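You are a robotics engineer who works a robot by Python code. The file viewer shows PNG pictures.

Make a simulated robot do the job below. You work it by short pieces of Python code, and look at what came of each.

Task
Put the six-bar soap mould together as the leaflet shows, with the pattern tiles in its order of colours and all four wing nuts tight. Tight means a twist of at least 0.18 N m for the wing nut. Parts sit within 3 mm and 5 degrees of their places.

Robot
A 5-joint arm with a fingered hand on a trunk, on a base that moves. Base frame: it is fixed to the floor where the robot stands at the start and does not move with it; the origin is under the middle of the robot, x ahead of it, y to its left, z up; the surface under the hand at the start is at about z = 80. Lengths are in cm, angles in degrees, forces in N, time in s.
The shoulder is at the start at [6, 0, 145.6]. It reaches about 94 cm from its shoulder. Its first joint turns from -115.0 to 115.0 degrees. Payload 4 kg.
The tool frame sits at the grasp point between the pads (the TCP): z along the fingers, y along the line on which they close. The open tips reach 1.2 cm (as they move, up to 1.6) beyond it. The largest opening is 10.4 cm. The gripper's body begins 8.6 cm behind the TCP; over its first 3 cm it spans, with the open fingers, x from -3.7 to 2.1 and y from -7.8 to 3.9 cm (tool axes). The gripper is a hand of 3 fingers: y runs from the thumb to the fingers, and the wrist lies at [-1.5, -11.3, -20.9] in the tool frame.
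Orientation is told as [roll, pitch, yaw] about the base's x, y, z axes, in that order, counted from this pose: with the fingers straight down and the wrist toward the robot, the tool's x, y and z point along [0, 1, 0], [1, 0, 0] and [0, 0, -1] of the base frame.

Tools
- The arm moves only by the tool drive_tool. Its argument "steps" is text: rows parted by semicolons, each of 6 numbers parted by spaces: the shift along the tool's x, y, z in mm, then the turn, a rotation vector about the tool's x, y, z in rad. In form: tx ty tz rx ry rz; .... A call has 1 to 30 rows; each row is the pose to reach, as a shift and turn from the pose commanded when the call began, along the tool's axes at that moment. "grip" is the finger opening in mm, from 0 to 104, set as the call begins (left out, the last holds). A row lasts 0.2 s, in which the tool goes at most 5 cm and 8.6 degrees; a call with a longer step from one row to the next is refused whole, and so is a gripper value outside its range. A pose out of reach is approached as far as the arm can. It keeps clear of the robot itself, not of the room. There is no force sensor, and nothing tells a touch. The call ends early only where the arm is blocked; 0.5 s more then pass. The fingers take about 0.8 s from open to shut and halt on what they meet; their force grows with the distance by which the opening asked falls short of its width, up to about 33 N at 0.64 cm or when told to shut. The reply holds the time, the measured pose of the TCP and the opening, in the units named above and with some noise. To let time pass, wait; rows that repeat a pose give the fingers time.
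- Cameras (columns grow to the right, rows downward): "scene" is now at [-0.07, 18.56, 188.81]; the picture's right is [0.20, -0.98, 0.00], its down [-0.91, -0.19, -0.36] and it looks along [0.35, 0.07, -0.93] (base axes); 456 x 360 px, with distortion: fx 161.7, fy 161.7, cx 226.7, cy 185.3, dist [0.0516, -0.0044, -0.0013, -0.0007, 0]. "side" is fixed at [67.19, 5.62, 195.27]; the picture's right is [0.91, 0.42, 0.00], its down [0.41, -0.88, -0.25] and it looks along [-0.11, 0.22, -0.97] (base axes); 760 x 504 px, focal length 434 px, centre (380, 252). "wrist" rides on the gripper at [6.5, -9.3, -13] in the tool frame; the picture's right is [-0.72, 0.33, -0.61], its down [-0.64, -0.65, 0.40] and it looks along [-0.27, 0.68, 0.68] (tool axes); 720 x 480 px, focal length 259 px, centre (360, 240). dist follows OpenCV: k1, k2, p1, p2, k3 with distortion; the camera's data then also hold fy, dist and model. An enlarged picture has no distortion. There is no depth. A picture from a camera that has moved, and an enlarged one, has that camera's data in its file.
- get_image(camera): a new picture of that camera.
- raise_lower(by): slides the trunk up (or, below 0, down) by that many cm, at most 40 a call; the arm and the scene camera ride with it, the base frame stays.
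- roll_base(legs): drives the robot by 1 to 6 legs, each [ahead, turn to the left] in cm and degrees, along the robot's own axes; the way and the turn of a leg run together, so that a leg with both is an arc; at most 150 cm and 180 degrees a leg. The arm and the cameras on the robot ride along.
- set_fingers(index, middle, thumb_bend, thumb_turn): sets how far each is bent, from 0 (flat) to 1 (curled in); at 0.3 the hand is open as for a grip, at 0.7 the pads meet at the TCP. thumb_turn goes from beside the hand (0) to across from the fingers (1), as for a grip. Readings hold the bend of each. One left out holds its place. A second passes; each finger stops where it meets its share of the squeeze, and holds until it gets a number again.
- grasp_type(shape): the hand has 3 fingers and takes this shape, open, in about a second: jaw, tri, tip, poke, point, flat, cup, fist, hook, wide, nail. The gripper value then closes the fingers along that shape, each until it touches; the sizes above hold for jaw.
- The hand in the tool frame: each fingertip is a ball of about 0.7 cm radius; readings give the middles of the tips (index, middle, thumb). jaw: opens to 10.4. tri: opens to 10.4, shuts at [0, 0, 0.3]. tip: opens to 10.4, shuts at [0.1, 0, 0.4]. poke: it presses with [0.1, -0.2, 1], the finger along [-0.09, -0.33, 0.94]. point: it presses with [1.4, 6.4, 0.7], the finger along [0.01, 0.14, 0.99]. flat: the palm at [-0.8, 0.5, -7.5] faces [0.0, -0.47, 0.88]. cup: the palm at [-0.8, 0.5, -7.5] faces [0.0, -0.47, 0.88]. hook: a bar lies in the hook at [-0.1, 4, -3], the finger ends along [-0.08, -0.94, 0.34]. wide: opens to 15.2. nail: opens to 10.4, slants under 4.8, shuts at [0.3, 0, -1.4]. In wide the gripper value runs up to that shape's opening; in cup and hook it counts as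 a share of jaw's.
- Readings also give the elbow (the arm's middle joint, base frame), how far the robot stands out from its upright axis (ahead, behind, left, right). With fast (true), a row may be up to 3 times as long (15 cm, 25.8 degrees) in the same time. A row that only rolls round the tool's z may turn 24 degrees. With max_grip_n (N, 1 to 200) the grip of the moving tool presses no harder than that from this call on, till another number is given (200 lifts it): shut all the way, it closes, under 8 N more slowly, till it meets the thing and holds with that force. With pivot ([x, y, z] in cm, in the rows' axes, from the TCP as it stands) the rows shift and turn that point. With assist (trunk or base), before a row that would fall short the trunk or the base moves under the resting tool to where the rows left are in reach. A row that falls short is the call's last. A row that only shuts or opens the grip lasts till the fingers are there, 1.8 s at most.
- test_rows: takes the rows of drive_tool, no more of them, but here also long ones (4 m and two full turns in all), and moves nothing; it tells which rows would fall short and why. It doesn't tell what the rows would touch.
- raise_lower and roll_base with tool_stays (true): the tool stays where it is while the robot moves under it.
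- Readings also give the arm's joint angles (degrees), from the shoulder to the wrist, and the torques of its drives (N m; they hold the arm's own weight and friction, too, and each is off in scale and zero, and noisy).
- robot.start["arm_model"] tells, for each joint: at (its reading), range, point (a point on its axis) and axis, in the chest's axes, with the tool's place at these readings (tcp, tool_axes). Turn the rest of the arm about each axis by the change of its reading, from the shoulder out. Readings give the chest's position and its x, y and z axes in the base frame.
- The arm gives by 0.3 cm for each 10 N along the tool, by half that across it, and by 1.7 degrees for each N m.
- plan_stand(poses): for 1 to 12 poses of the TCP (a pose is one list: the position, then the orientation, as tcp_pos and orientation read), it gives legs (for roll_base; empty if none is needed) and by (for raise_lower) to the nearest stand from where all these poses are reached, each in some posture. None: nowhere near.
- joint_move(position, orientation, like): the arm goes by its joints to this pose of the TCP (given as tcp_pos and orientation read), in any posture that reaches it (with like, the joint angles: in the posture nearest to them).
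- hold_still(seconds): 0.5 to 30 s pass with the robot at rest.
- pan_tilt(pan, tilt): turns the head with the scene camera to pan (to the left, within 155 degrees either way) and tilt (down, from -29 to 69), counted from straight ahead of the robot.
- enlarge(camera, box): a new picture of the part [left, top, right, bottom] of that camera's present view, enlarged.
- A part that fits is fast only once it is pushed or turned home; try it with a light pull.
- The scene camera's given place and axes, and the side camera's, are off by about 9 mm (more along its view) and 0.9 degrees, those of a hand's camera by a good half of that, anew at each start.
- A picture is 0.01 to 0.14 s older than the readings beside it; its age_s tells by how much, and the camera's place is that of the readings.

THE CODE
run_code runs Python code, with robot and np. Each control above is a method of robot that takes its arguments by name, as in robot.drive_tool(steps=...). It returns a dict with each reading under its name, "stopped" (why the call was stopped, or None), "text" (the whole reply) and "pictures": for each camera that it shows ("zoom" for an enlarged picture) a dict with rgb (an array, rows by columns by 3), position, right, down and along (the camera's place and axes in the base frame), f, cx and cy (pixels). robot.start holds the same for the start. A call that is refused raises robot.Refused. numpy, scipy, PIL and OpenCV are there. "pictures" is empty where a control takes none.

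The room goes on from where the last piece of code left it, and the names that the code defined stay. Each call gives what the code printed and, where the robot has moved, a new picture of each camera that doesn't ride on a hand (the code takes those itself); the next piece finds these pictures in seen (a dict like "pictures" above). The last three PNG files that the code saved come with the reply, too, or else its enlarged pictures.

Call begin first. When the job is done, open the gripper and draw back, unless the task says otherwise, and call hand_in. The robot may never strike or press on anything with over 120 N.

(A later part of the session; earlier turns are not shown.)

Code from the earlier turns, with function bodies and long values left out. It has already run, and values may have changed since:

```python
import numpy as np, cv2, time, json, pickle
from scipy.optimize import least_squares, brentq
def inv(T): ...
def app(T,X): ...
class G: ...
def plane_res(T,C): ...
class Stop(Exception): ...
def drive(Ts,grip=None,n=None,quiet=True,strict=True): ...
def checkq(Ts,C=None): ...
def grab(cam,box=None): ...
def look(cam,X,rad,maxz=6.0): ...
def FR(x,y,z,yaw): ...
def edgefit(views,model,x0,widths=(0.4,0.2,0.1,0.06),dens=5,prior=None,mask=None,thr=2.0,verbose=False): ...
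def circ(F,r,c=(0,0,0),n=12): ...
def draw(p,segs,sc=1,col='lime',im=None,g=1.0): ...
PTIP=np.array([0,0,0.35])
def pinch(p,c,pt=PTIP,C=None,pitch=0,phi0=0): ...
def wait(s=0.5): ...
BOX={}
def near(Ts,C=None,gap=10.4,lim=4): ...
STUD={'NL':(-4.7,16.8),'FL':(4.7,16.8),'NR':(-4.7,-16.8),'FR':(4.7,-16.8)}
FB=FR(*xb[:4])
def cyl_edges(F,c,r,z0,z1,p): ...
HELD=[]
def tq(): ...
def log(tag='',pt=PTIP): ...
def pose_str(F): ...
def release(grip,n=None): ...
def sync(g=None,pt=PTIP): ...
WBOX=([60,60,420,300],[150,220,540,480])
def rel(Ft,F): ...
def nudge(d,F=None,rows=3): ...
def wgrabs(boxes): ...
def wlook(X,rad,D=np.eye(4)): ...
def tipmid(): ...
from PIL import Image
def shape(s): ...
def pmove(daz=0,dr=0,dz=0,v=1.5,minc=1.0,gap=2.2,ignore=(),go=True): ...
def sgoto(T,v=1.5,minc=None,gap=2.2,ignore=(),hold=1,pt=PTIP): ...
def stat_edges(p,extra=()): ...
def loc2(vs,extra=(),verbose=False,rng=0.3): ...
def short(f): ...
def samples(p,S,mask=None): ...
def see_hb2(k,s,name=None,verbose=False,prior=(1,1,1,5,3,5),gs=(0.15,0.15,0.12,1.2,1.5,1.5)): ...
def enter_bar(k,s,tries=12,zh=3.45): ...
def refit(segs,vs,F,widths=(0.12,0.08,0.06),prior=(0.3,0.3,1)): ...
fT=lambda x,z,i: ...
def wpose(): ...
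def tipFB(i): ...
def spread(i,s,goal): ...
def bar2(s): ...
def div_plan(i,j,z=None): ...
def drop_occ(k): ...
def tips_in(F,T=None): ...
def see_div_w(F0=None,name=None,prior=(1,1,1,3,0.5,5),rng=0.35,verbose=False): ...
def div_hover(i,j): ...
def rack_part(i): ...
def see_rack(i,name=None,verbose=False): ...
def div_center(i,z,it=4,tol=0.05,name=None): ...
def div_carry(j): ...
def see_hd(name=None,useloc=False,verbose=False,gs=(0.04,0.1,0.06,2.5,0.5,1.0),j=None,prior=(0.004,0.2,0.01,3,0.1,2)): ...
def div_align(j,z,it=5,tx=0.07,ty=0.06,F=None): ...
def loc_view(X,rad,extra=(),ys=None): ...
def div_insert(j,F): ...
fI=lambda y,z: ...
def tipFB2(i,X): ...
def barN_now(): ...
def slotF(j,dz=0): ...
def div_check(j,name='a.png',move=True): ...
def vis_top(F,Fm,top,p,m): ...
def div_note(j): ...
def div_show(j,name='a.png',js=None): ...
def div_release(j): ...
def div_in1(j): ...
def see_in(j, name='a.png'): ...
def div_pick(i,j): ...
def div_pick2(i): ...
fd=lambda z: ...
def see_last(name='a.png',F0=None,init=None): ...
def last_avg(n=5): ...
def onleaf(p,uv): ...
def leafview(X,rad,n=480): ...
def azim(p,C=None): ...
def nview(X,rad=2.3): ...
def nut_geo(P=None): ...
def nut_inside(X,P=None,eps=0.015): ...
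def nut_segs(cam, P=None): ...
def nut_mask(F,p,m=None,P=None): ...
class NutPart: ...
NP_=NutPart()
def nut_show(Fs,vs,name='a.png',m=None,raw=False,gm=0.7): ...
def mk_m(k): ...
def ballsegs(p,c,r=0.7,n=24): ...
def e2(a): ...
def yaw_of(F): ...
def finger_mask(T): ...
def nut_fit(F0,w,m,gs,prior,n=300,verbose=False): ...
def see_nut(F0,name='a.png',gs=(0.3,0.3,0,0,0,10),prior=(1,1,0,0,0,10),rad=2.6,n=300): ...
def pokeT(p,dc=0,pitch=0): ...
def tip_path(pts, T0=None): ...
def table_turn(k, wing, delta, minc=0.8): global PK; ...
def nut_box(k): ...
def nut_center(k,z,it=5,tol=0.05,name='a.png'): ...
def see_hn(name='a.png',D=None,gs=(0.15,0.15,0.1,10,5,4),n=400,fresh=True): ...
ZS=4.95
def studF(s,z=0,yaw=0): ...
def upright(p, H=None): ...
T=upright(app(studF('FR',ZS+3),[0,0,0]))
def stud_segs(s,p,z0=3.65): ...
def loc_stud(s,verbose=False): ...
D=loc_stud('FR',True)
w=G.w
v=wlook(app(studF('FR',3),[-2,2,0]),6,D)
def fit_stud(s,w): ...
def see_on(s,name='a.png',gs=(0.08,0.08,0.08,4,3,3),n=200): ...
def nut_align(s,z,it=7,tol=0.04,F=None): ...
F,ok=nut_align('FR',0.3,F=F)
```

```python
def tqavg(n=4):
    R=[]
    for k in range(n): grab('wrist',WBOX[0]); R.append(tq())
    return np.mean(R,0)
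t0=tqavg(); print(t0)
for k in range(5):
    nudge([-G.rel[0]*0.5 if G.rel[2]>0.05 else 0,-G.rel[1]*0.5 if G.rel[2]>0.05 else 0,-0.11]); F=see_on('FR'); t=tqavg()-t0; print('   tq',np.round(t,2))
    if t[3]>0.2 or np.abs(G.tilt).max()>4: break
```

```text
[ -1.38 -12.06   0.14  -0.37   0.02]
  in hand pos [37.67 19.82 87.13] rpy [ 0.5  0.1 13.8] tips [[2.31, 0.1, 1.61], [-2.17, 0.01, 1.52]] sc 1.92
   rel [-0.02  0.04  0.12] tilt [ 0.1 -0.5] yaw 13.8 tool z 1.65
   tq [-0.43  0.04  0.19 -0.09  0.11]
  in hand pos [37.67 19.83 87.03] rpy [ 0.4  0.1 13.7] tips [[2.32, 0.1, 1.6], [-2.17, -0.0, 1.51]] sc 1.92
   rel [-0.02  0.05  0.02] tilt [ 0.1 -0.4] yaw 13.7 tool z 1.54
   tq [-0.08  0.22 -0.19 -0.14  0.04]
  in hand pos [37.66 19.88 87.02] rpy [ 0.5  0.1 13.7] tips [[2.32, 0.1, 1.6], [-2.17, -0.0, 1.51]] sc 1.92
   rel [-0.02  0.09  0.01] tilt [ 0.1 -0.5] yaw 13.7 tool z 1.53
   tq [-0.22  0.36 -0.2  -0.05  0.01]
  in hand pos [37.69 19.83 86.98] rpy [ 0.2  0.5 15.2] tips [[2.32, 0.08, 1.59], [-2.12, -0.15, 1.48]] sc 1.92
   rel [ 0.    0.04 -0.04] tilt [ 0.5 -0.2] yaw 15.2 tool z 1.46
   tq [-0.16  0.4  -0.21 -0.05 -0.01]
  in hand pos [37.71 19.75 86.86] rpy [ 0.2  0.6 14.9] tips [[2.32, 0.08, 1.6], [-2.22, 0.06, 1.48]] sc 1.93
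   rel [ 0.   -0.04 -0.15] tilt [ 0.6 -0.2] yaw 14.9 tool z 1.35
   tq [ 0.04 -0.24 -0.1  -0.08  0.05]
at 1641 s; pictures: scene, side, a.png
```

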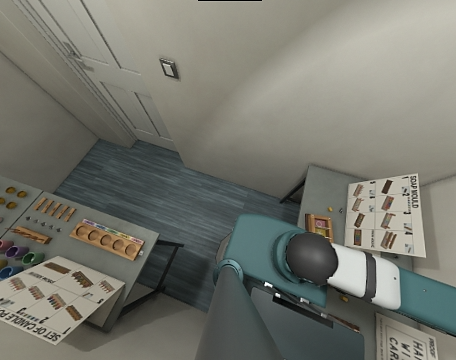

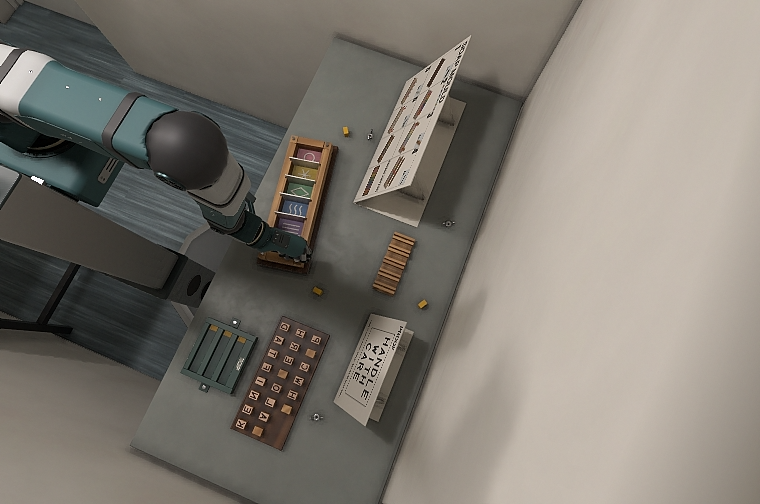

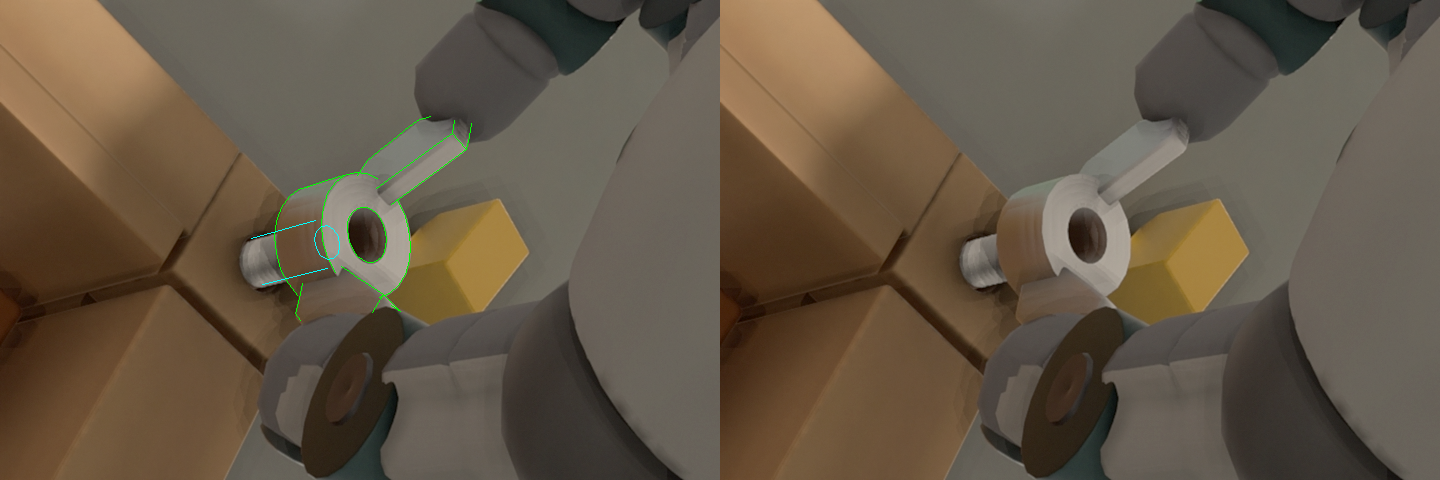

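```python
for k in range(4):
    nudge([-G.rel[0]*0.3,-G.rel[1]*0.3,-0.1]); F=see_on('FR'); t=tqavg()-t0; print('   tq',np.round(t,2))
    if t[3]>0.15 or np.abs(G.tilt).max()>4: break
```

```text
in hand pos [37.71 19.77 86.74] rpy [ 0.5  0.4 14.6] tips [[2.33, 0.08, 1.59], [-2.22, 0.04, 1.49]] sc 1.93
   rel [ 0.01 -0.02 -0.27] tilt [ 0.4 -0.5] yaw 14.6 tool z 1.23
   tq [ 0.14 -0.3  -0.49 -0.13  0.01]
  in hand pos [37.72 19.79 86.66] rpy [ 0.7  0.5 14.7] tips [[2.35, 0.08, 1.6], [-2.28, 0.05, 1.54]] sc 1.92
   rel [ 0.02 -0.   -0.35] tilt [ 0.5 -0.7] yaw 14.7 tool z 1.17
   tq [-0.31  0.09 -0.6  -0.23  0.08]
  in hand pos [37.72 19.79 86.56] rpy [ 0.4  0.4 14.4] tips [[2.32, 0.1, 1.59], [-2.28, 0.03, 1.53]] sc 1.93
   rel [ 0.02 -0.   -0.45] tilt [ 0.4 -0.4] yaw 14.4 tool z 1.05
   tq [ 0.13 -0.42 -0.32 -0.14  0.05]
  in hand pos [37.66 19.81 86.42] rpy [-2.8 -0.3 12.6] tips [[2.36, 0.07, 1.52], [-2.22, -0.03, 1.56]] sc 1.92
   rel [-0.03  0.02 -0.59] tilt [-0.2  2.8] yaw 12.6 tool z 0.95
   tq [-0.37  0.91 -0.01 -0.09 -0.02]
at 1644 s; pictures: scene, side, a.png
```

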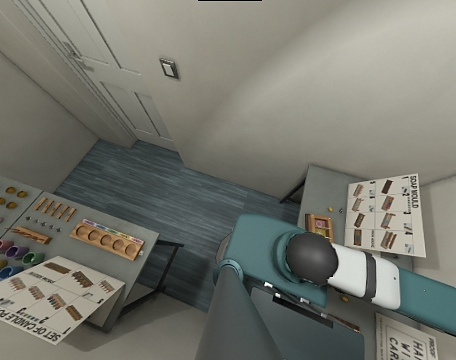

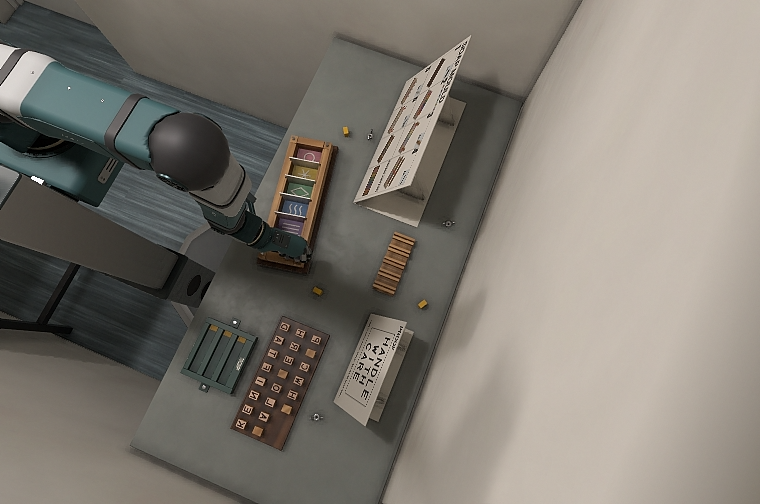

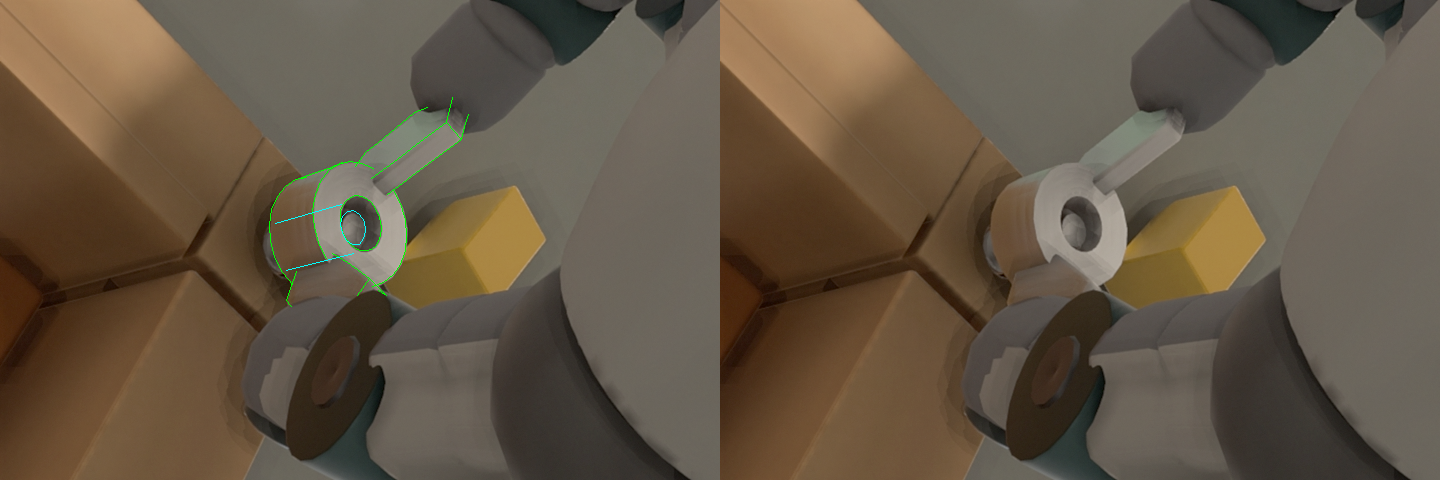

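```python
def topoff(s): 
    return app(inv(studF(s,ZS))@G.Tv@G.H0,[0,0,1.5])
for k in range(4):
    o=topoff('FR'); nudge([-o[0]*0.5,-o[1]*0.5,-0.1]); F=see_on('FR'); t=tqavg()-t0; print('   tq',np.round(t,2))
    if t[3]>0.1 or np.abs(G.tilt).max()>5: break
```

```text
in hand pos [37.65 19.82 86.33] rpy [-0.5  0.3 14. ] tips [[2.39, 0.02, 1.49], [-2.16, -0.06, 1.44]] sc 1.92
   rel [-0.04  0.04 -0.68] tilt [0.3 0.5] yaw 14.0 tool z 0.81
   tq [ 0.52  0.12 -0.35 -0.05  0.04]
  in hand pos [37.64 19.79 86.14] rpy [-0.3  0.7 13.9] tips [[2.41, 0.05, 1.55], [-2.3, -0.11, 1.5]] sc 1.87
   rel [-0.05  0.01 -0.87] tilt [0.7 0.3] yaw 13.9 tool z 0.66
   tq [-0.19 -0.15 -0.03 -0.31  0.14]
  in hand pos [37.66 19.78 86.11] rpy [-0.3  0.6 14. ] tips [[2.28, 0.06, 1.64], [-2.32, -0.09, 1.51]] sc 1.90
   rel [-0.04 -0.01 -0.9 ] tilt [0.6 0.3] yaw 14.0 tool z 0.64
   tq [-0.02 -0.07 -0.47 -0.2   0.09]
  in hand pos [37.64 19.79 86.14] rpy [-0.2  0.7 14. ] tips [[2.29, -0.05, 1.54], [-2.3, -0.11, 1.35]] sc 1.91
   rel [-0.06  0.01 -0.87] tilt [0.7 0.2] yaw 14.0 tool z 0.51
   tq [ 0.05  0.47 -0.55  0.02  0.02]
at 1647 s; pictures: scene, side, a.png
```

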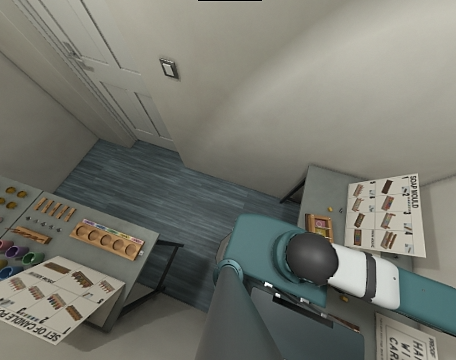

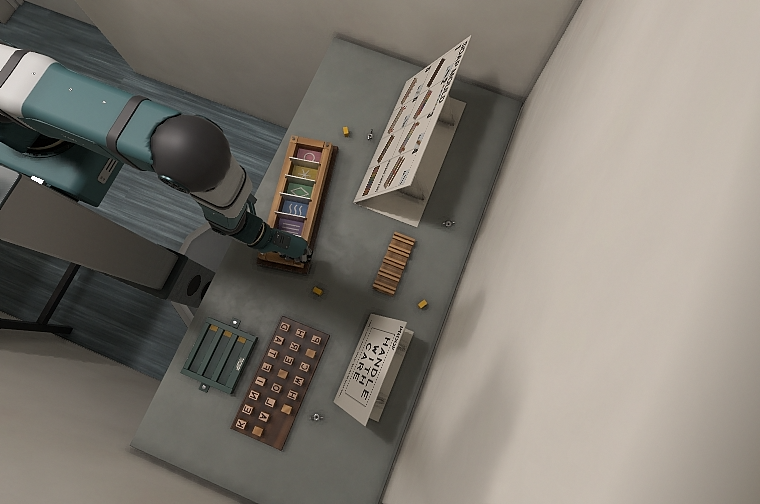

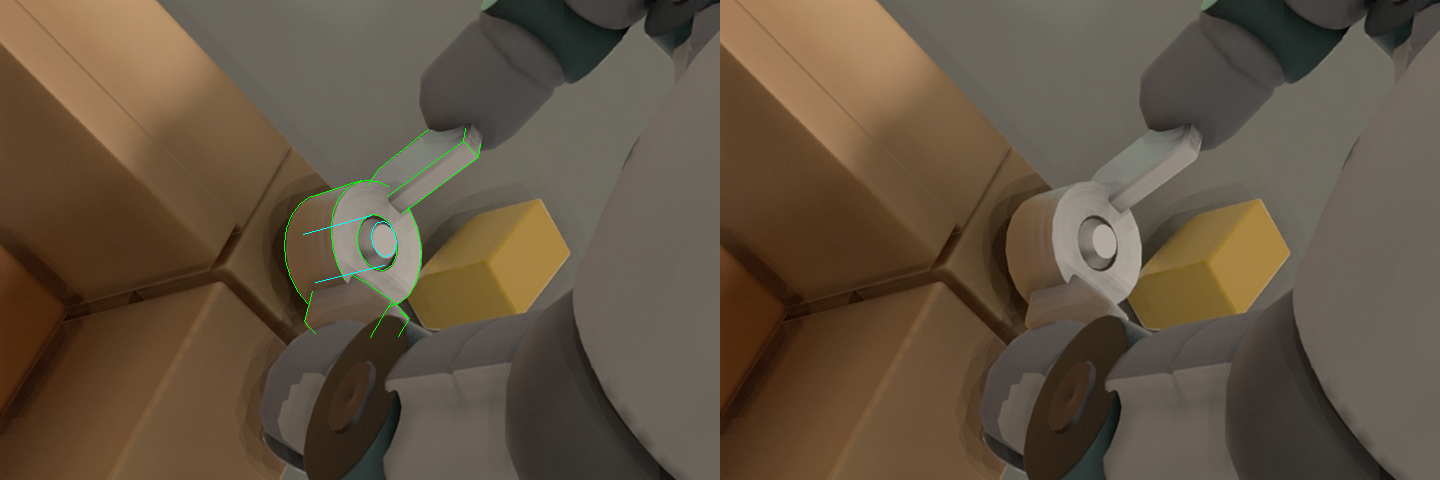

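```python
def cyaw(T): return np.degrees(np.arctan2(T[1,1],T[0,1]))
def twist_to(dy,step=4.0,pt=None,minc=0.3,gap=3.3,hold=2,ignore=()):
    pt=np.array([0,tipmid(),0.35]) if pt is None else pt
    p=app(G.Tc,pt); y0=cyaw(G.Tc); n=int(abs(dy)/step)+1
    Ts=[pinch(p,y0+dy*t,pt=pt) for t in np.linspace(0,1,n+1)[1:]]; checkq(Ts); nr=near(Ts,gap=gap,lim=2); print('twist',nr)
    if min([v for k,v in nr.items() if not k.startswith('stud') and k not in ignore]+[9])<minc: raise Stop('twist too tight')
    drive(Ts+Ts[-1:]*hold)
HELD[:]=[]
twist_to(-15); G.H0=inv(G.Tc)@(FR(*app(studF('FR',ZS-0.9),[0,0,0]),-1)); F=see_on('FR',gs=(0.15,0.15,0.15,3,3,8),n=500); print(np.round(tqavg()-t0,2))
```

```text
twist {'studFR': 1.2, 'endR': 1.1, 'barF': 1.4}
  in hand pos [37.64 19.79 86.15] rpy [0.1 0.5 2.1] tips [[2.28, -0.09, 1.4], [-2.27, 0.03, 1.47]] sc 1.88
   rel [-0.05  0.01 -0.86] tilt [ 0.5 -0.2] yaw 2.1 tool z 0.60
[-1.06  0.   -0.52 -0.1   0.09]
at 1648 s; pictures: scene, side, a.png
```

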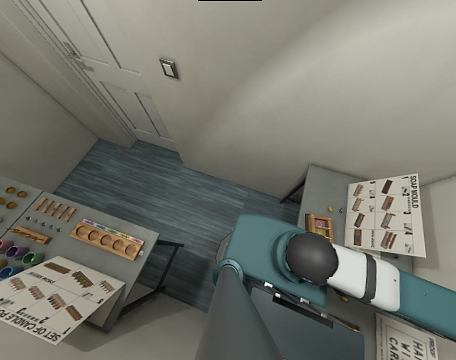

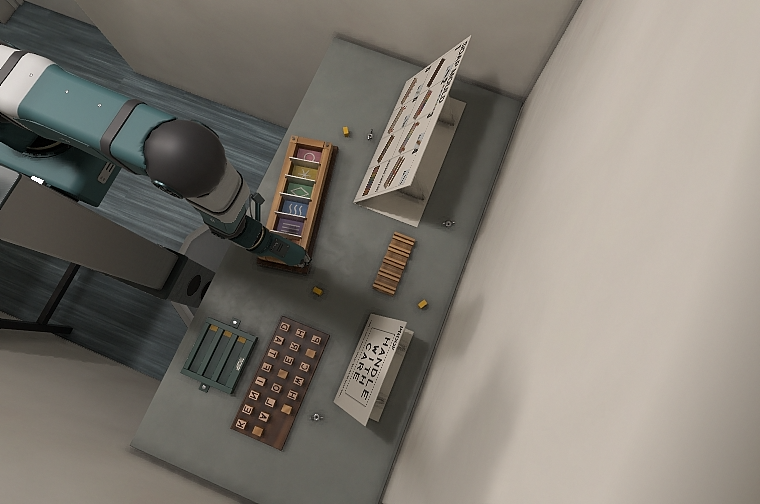

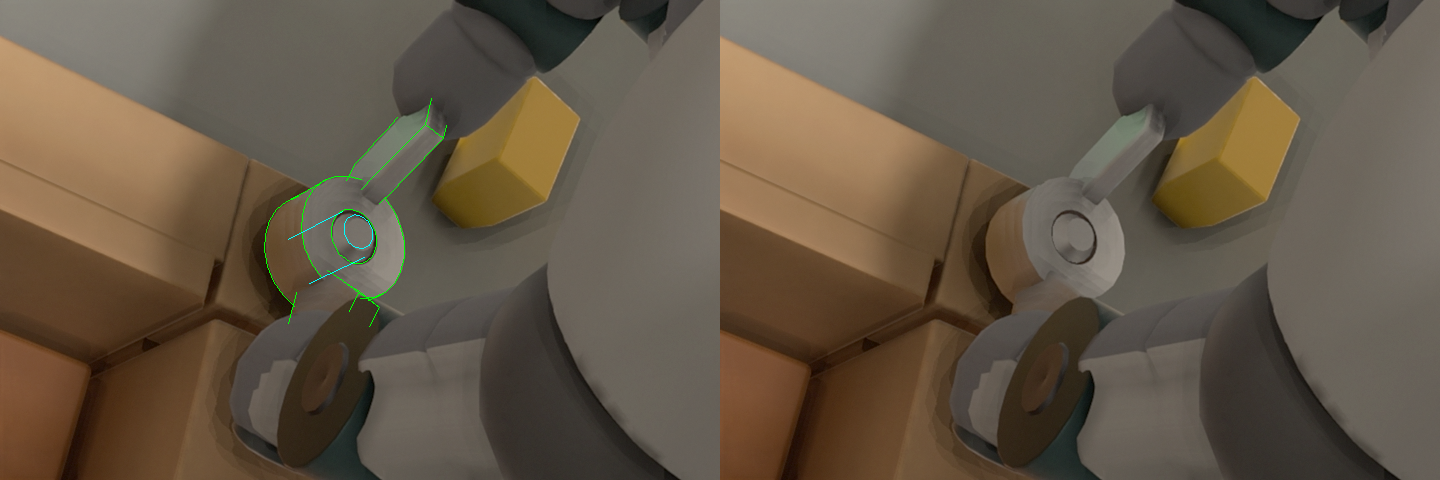

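```python
twist_to(-25); G.H0=inv(G.Tc)@(FR(*app(studF('FR',ZS-0.9),[0,0,0]),-22)); F=see_on('FR',gs=(0.15,0.15,0.15,3,3,8),n=500); print(np.round(tqavg()-t0,2))
release(46); pmove(dz=3.5,v=1,minc=-1,gap=4.6)
NS={'FR':[-0.87,yaw_of(F)]}
def nutF(s): return FR(*app(studF(s,ZS+NS[s][0]),[0,0,0]),NS[s][1])
def see_stud_nut(s,name='a.png',dy=10,n=300):
    D=loc_stud(s); F0=nutF(s); w=wlook(app(F0,[0,0,0.8]),2.6,D); m=finger_mask(G.Tv); G.w=w
    F=nut_fit(F0,w,m,(0.06,0.06,0.15,0,0,dy),(0.3,0.3,0.3,0,0,10),n); p=app(inv(studF(s,ZS)),F[:3,3])
    # height of the hub top against the stud tip, along the same line of sight
    los=FB[:3,:3].T@(F[:3,3]-w['position']); los/=los[2]; k=(p[:2]@los[:2])/(los[:2]@los[:2]); z=p[2]-k
    St=studF(s); Cs=circ(St,0.2,(0,0,ZS),n=16); Ci=[(app(inv(St),a),app(inv(St),b)) for a,b in Cs]
    print('  nut on',s,'rel',np.round(p,3),'z on axis %.3f'%z,'yaw %.1f'%yaw_of(F),'sc %.2f'%G.score); NS[s]=[z,yaw_of(F)]
    if name: Image.fromarray(np.hstack([np.array(draw(w,Cs,col='cyan',im=draw(w,NP_.vis(F,w,m),g=0.7))),np.array(draw(w,[],g=0.7))])).save(name)
    return F
F=see_stud_nut('FR')
```

```text
twist {'studFR': 1.1, 'endR': 1.1, 'barF': 1.2}
  in hand pos [37.67 19.79 86.07] rpy [  0.4   2.3 -13.4] tips [[2.27, -0.5, 1.51], [-2.2, 0.5, 1.41]] sc 1.81
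   rel [-0.02  0.01 -0.94] tilt [ 1.8 -1.4] yaw -13.4 tool z 0.49
[ 1.04  0.04 -0.72 -0.38 -0.04]
pmove {'studFR': 1.8, 'tiles': 3.9, 'endR': 1.4, 'barF': 1.6, 'din0': 3.4}
  nut on FR rel [ 0.03 -0.05 -1.05] z on axis -0.928 yaw -13.5 sc 1.75
at 1654 s; pictures: scene, side, a.png
```

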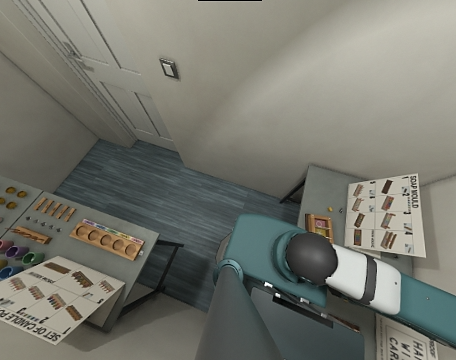

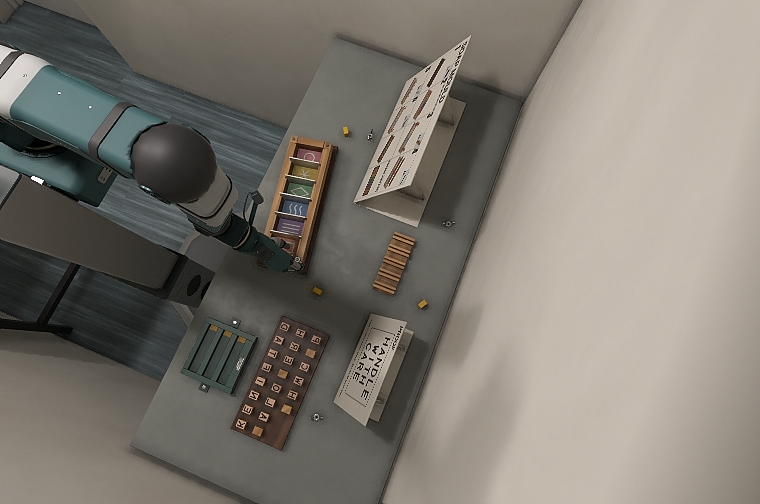

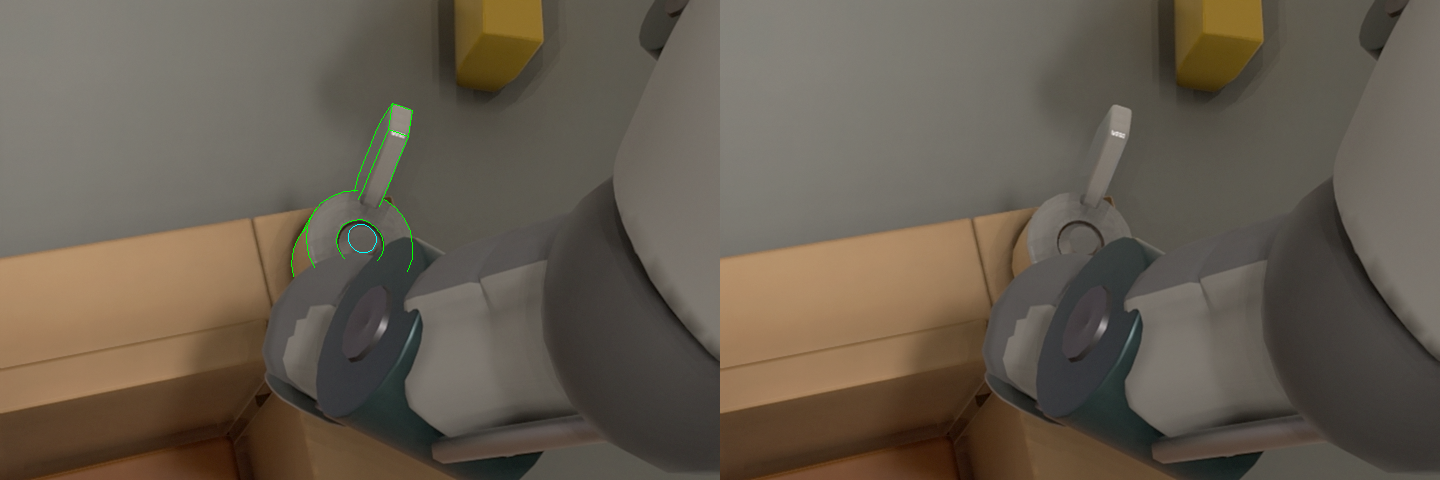

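```python
def studP(s,z=0): return app(studF(s,ZS+z),[0,0,0])
pmove(dz=2.5,minc=0.5,gap=4.6); p=studP('FR',6.5); sgoto(pinch(p,azim(p)),v=2,minc=1,gap=4.6)
drive([G.Tc],n=200); shape('poke'); wait(0.5); PK=np.array(G.r['fingertips'][0]); print(G.r['fingertips'])
RHO=1.65; LEAD=np.degrees(np.arcsin(0.85/RHO))
def tip_polar(s):
    d=tipw_v()-studP(s,NS[s][0]); return np.hypot(d[0],d[1]),np.degrees(np.arctan2(d[1],d[0])),d[2]
def tipw_v(): return app(G.Tv,np.array(G.r['fingertips'][0]))
def spin_start(s,a0,minc=0.5):
    global PK
    PK=np.array(G.r['fingertips'][0]); p=studP(s,NS[s][0])+RHO*e2(a0)
    sgoto(pokeT(p+[0,0,3.4]),v=2,minc=minc,gap=0.5,pt=PK,hold=2); see_stud_nut(s)
    G.off=app(G.Tc,PK)-app(G.Tv,PK); print('off',np.round(G.off,2)); p=studP(s,NS[s][0])+RHO*e2(a0)+G.off
    drive(tip_path([p+[0,0,z] for z in (3.2,2.7,2.2,1.7,1.3,1.27,1.27)])); G.ang=a0
    see_stud_nut(s); r,a,z=tip_polar(s); print('tip r %.2f a %.1f z %.2f'%(r,a,z))
spin_start('FR',-13.5+55)
```

```text
pmove {}
sgoto {}
[[0.31, 0.13, 0.29], [-0.96, -0.39, -4.73], [0.62, -0.27, -4.0]]
sgoto {'studFR': 1.4}
  nut on FR rel [-0.   -0.02 -0.96] z on axis -0.943 yaw -13.2 sc 1.84
off [-0.02  0.09  0.04]
  nut on FR rel [ 0.01 -0.04 -0.98] z on axis -0.937 yaw -13.0 sc 1.57
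tip r 1.62 a 43.2 z 1.32
at 1665 s; pictures: scene, side, a.png
```

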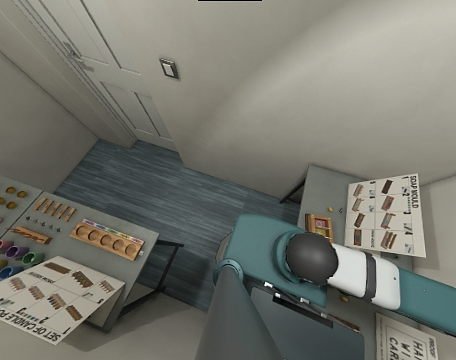

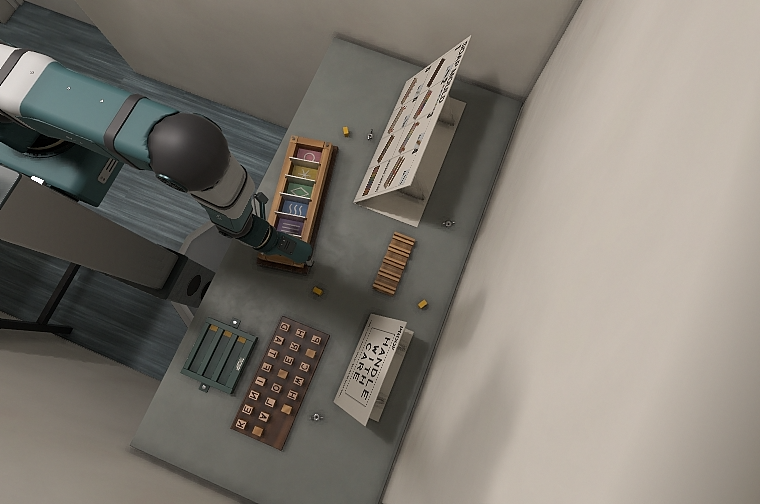

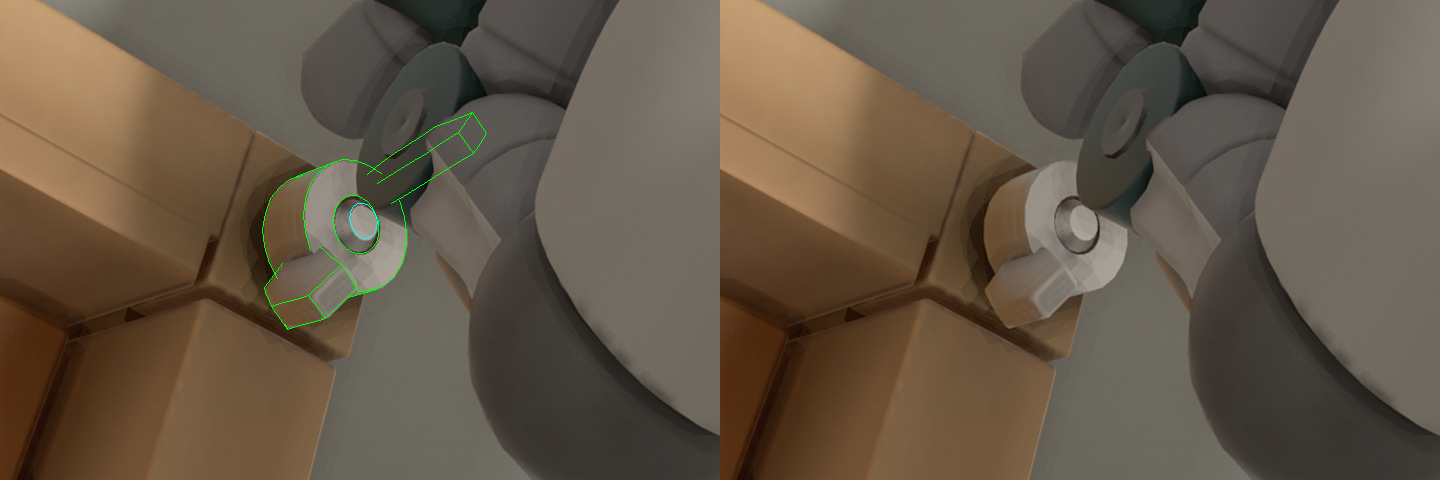

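```python
_fm0=finger_mask
def finger_mask(T):
    m0=_fm0(T); tp=np.array(G.r['fingertips'])
    if not (G.shape=='poke' and tp[2,0]<2): return m0
    C=app(T,np.array([[0.5,-1.7,-2.9],[0.4,-2.6,-3.6],[0.2,-3.4,-4.6],[0.5,-1.0,-3.4]])); R=np.array([1.15,1.15,1.4,1.0])
    def m(p,W,uv):
        o=p['position']; d=W-o; d/=np.linalg.norm(d,axis=1)[:,None]; c=C-o; t=d@c.T
        return m0(p,W,uv)&~((c**2).sum(1)[None]-t**2<R[None]**2).any(1)
    return m
SPL=[]
def spin(s,da,step=12,name='a.png',look_=True,hold=2):
    n=int(abs(da)/step+0.999); c=studP(s,NS[s][0])+G.off+[0,0,1.27]
    Ts=tip_path([c+RHO*e2(G.ang-da*t) for t in np.linspace(0,1,n+1)[1:]]); drive(Ts+Ts[-1:]*hold); G.ang-=da
    t=tqavg(3); tp=np.array(G.r['fingertips'][0]); y0=NS[s][1]
    if look_:
        ye=G.ang-LEAD; ye=y0+min(0,(ye-y0+90)%180-90+0*ye) if da<80 else ye
        NS[s][1]=ye; F=see_stud_nut(s,name,dy=14,n=300); r,a,z=tip_polar(s); e=app(G.Tc,PK)-G.off-app(G.Tv,PK)
        lag=(NS[s][1]-(G.ang-LEAD)+90)%180-90
        print('  ang %.0f lag %.1f | tip r %.2f a %.0f z %.2f | arm err %s finger %s tq %s'%(G.ang,lag,r,a,z,np.round(e,2),np.round(tp-PK,2),np.round(t-G.t0,2))); SPL.append((s,G.ang,NS[s][0],lag,G.score)); return lag
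G.t0=tqavg(4)
for k in range(4):
    lag=spin('FR',40)
    if lag>14: break
```

```text
nut on FR rel [-0.   -0.03 -0.96] z on axis -0.927 yaw -21.3 sc 1.89
  ang 2 lag 8.2 | tip r 1.92 a 2 z 1.35 | arm err [-0.1  -0.08 -0.13] finger [-0.08  0.17  0.04] tq [ 0.86  0.66 -0.01  0.21 -0.1 ]
  nut on FR rel [ 0.02 -0.05 -1.01] z on axis -0.940 yaw -75.1 sc 1.86
  ang -38 lag -5.5 | tip r 1.52 a -45 z 1.38 | arm err [ 0.05 -0.04 -0.1 ] finger [-0.08 -0.17  0.01] tq [ 0.32 -0.19  0.06  0.07 -0.04]
  nut on FR rel [-0.02 -0.02 -0.95] z on axis -0.950 yaw -105.4 sc 1.91
  ang -78 lag 4.1 | tip r 1.72 a -75 z 1.26 | arm err [-0.08 -0.05 -0.05] finger [-0.09  0.04  0.07] tq [ 0.77  0.83  0.44  0.33 -0.03]
  nut on FR rel [-0.03 -0.02 -0.95] z on axis -0.964 yaw -146.1 sc 1.92
  ang -118 lag 3.4 | tip r 1.72 a -121 z 1.20 | arm err [-0.04 -0.05  0.07] finger [-0.07 -0.15  0.01] tq [-0.2   0.74  0.45  0.26 -0.04]
at 1671 s; pictures: scene, side, a.png
```

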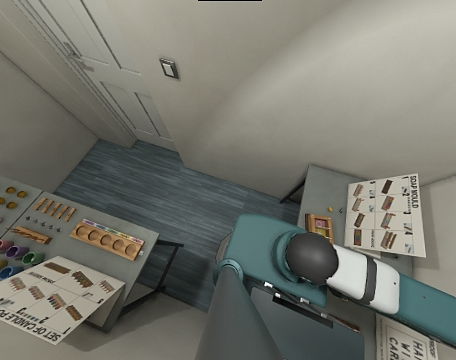

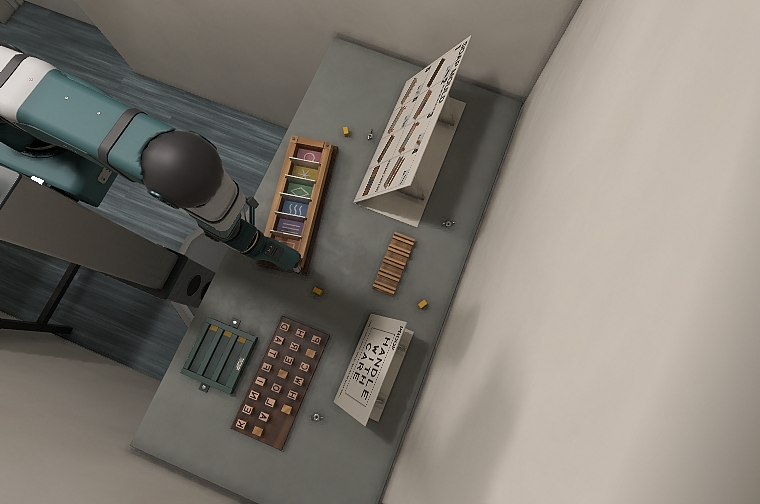

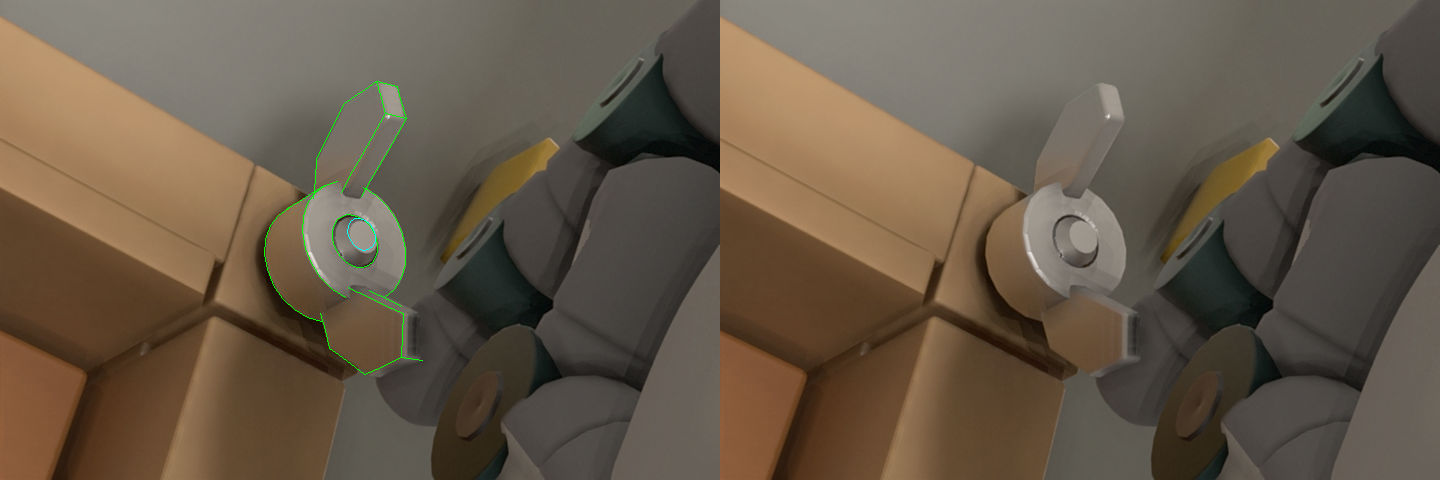

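```python
def spin(s,da,step=12,name='a.png',hold=2):
    n=int(abs(da)/step+0.999); c=studP(s,NS[s][0])+G.off+[0,0,1.27]
    Ts=tip_path([c+RHO*e2(G.ang-da*t) for t in np.linspace(0,1,n+1)[1:]]); drive(Ts+Ts[-1:]*hold); G.ang-=da
    t=tqavg(3); tp=np.array(G.r['fingertips'][0])
    NS[s][1]=G.ang-LEAD+5; NS[s][0]-=da/3600; F=see_stud_nut(s,name,dy=18,n=400); r,a,z=tip_polar(s); e=app(G.Tc,PK)-G.off-app(G.Tv,PK)
    lag=(NS[s][1]-(G.ang-LEAD)+90)%180-90
    print('  ang %.0f lag %.1f | tip r %.2f a %.0f z %.2f | arm err %s finger %s tq %s'%(G.ang,lag,r,a,z,np.round(e,2),np.round(tp-PK,2),np.round(t-G.t0,2))); SPL.append((s,G.ang,NS[s][0],lag,G.score)); return lag
for da in (180,160,200,160):
    lag=spin('FR',da)
    if lag>14 or NS['FR'][0]<-1.2: break
```

```text
nut on FR rel [-0.02 -0.01 -1.02] z on axis -1.023 yaw 36.7 sc 1.89
  ang -298 lag 6.2 | tip r 1.80 a 66 z 1.45 | arm err [-0.02 -0.23 -0.12] finger [-0.03 -0.07  0.  ] tq [ 0.7   0.13 -0.03 -0.16 -0.1 ]
  nut on FR rel [-0.01 -0.03 -1.07] z on axis -1.053 yaw -112.2 sc 1.92
  ang -458 lag 17.3 | tip r 1.59 a -99 z 1.33 | arm err [-0.07 -0.09 -0.03] finger [-0.03 -0.07  0.  ] tq [ 0.42  1.33  0.72  0.4  -0.15]
at 1678 s; pictures: scene, side, a.png
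```

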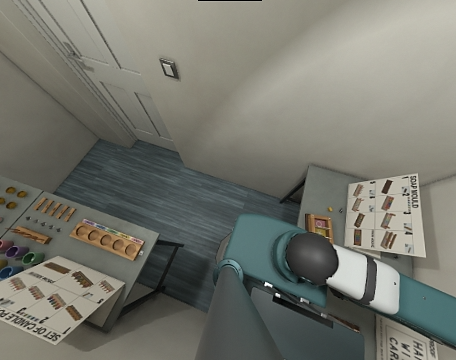

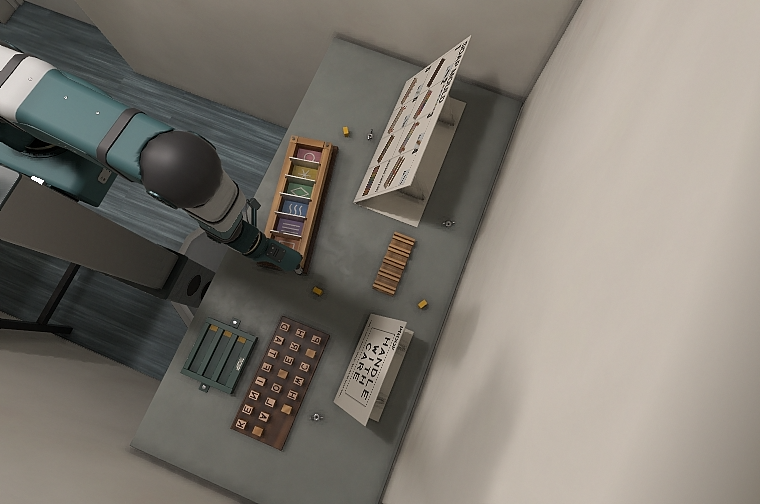

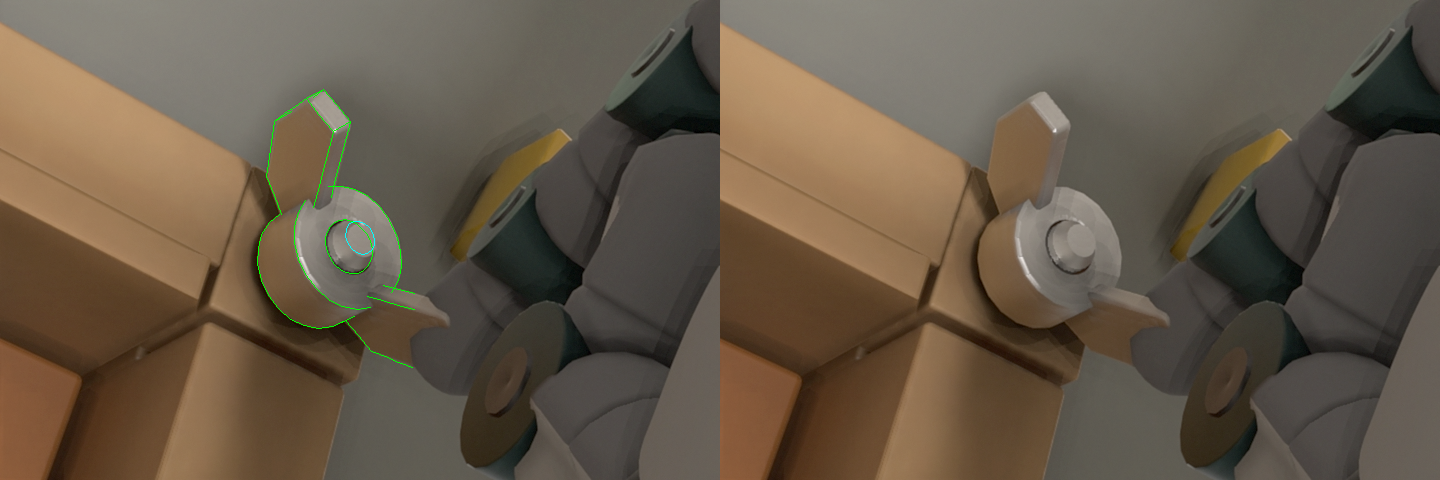

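```python
wait(1.5); F=see_stud_nut('FR',dy=6); print(tip_polar('FR'),np.round(tqavg(6)-G.t0,2),G.r['fingertips'],G.r['bend']); print(pose_str(G.D), np.round(app(G.Tv,PK)-app(G.Tp,PK),2))
s=look('side',studP('FR',-1),4); Image.fromarray(np.array(draw(s,stat_edges(s),col='cyan',g=0.7))).save('b.png')
```

```text
nut on FR rel [-0.03 -0.02 -1.04] z on axis -1.052 yaw -115.0 sc 1.91
(np.float64(1.5922256376193578), np.float64(-99.20197029088206), np.float64(1.3261376162606098)) [ 0.46  1.43  0.52  0.37 -0.06] [[0.28, 0.06, 0.29], [-0.96, -0.39, -4.73], [0.61, -0.35, -4.13]] [0.71, 0.93, 1.0, 1.0]
pos [ 0.39  0.13 -0.18] rpy [ 0.2 -0.2  0. ] [ 0.06 -0.14  0.02]
at 1680 s; pictures: scene, side, a.png, b.png
```

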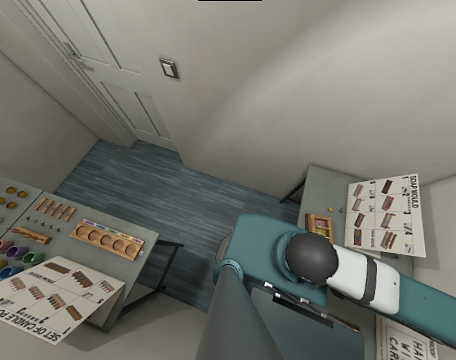

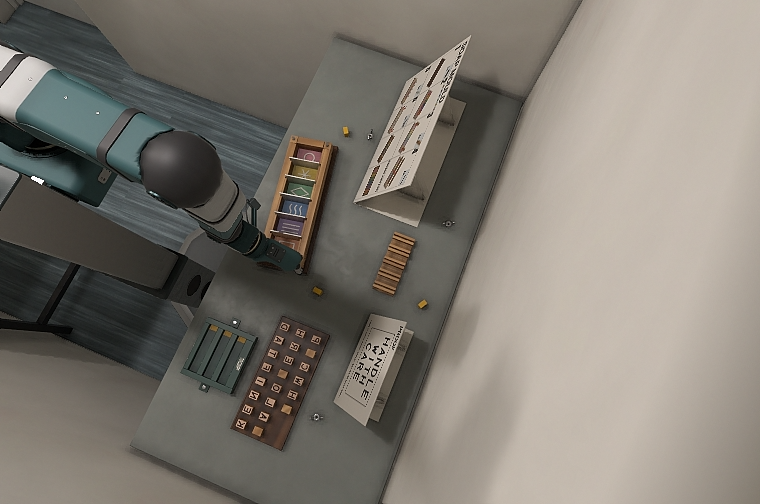

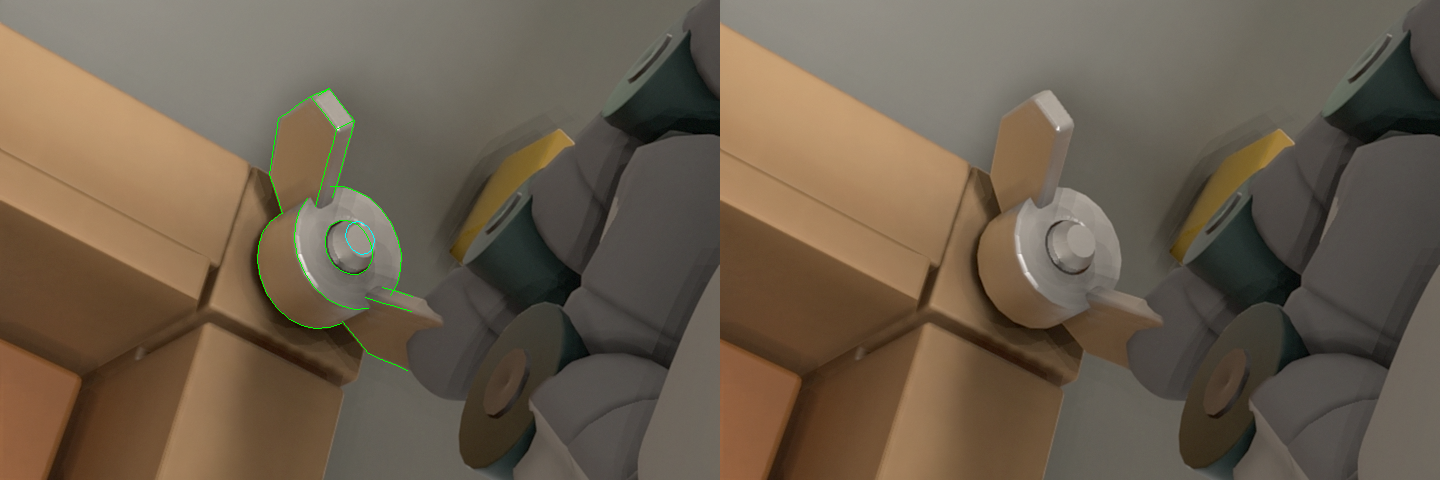

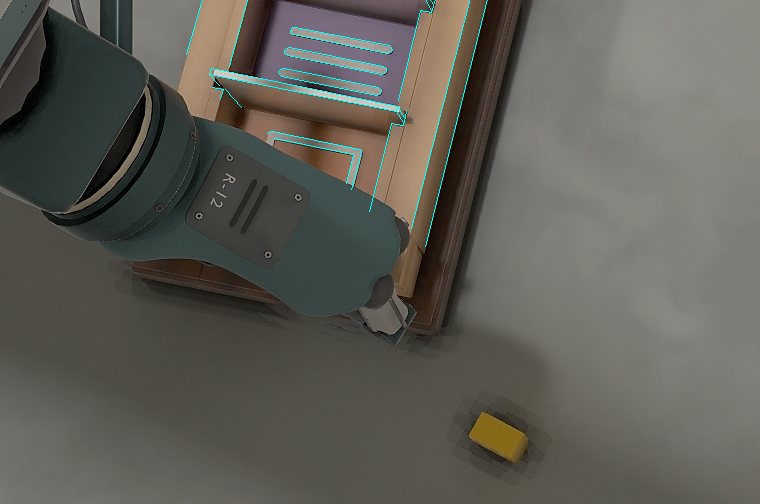

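```python
def spin(s,da,step=12,name='a.png',hold=2,guess=None):
    n=int(abs(da)/step+0.999); c=studP(s,NS[s][0])+G.off+[0,0,1.27]
    Ts=tip_path([c+RHO*e2(G.ang-da*t) for t in np.linspace(0,1,n+1)[1:]]); drive(Ts+Ts[-1:]*hold); G.ang-=da
    t=tqavg(3); tp=np.array(G.r['fingertips'][0])
    ye=G.ang-LEAD+7; y0=NS[s][1]; dy=(ye-y0+90)%180-90
    if abs(da)>60: NS[s][1]=ye; NS[s][0]-=da/3600
    elif dy<0: NS[s][1]=y0+dy
    F=see_stud_nut(s,name,dy=18,n=400); r,a,z=tip_polar(s); e=app(G.Tc,PK)-G.off-app(G.Tv,PK)
    lag=(NS[s][1]-(G.ang-LEAD)+90)%180-90; pen=0.85-r*np.sin(np.radians((a-NS[s][1]+30)%180-30))
    print('  ang %.0f lag %.1f pen %.2f | tip r %.2f a %.0f z %.2f | arm err %s finger %s tq %s'%(G.ang,lag,pen,r,a,z,np.round(e,2),np.round(tp-PK,2),np.round(t-G.t0,2))); SPL.append((s,G.ang,NS[s][0],lag,pen,G.score)); G.pen=pen; return lag
spin('FR',-25)
for k in range(4): spin('FR',12,step=4)
```

```text
nut on FR rel [-0.01 -0.03 -1.07] z on axis -1.052 yaw -115.5 sc 1.90
  ang -434 lag -11.0 pen -0.03 | tip r 1.50 a -80 z 1.24 | arm err [-0.04 -0.1   0.01] finger [ 0.01 -0.24  0.01] tq [ 0.37  0.32 -0.01  0.08  0.1 ]
  nut on FR rel [-0.02 -0.02 -1.04] z on axis -1.044 yaw -115.3 sc 1.91
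  ang -446 lag 1.2 pen 0.10 | tip r 1.65 a -88 z 1.26 | arm err [ 0.04 -0.09 -0.05] finger [-0.09 -0.04  0.06] tq [ 0.17  0.73  0.06  0.2  -0.08]
  nut on FR rel [-0.02 -0.02 -1.05] z on axis -1.056 yaw -125.2 sc 1.93
  ang -458 lag 3.3 pen 0.10 | tip r 1.73 a -99 z 1.33 | arm err [-0.1  -0.03 -0.  ] finger [-0.1  -0.17 -0.05] tq [0.91 1.61 0.74 0.35 0.  ]
  nut on FR rel [-0.03 -0.02 -1.06] z on axis -1.064 yaw -142.0 sc 1.89
  ang -470 lag -1.5 pen 0.09 | tip r 1.83 a -117 z 1.25 | arm err [ 0.02 -0.03  0.01] finger [-0.09 -0.27  0.02] tq [0.24 1.58 1.22 0.27 0.  ]
  nut on FR rel [-0.03 -0.02 -1.05] z on axis -1.067 yaw -150.9 sc 1.90
  ang -482 lag 1.6 pen 0.09 | tip r 1.80 a -126 z 1.23 | arm err [-0.07 -0.04  0.03] finger [-0.09 -0.27  0.02] tq [0.47 1.45 0.53 0.33 0.03]
at 1686 s; pictures: scene, side, a.png
```

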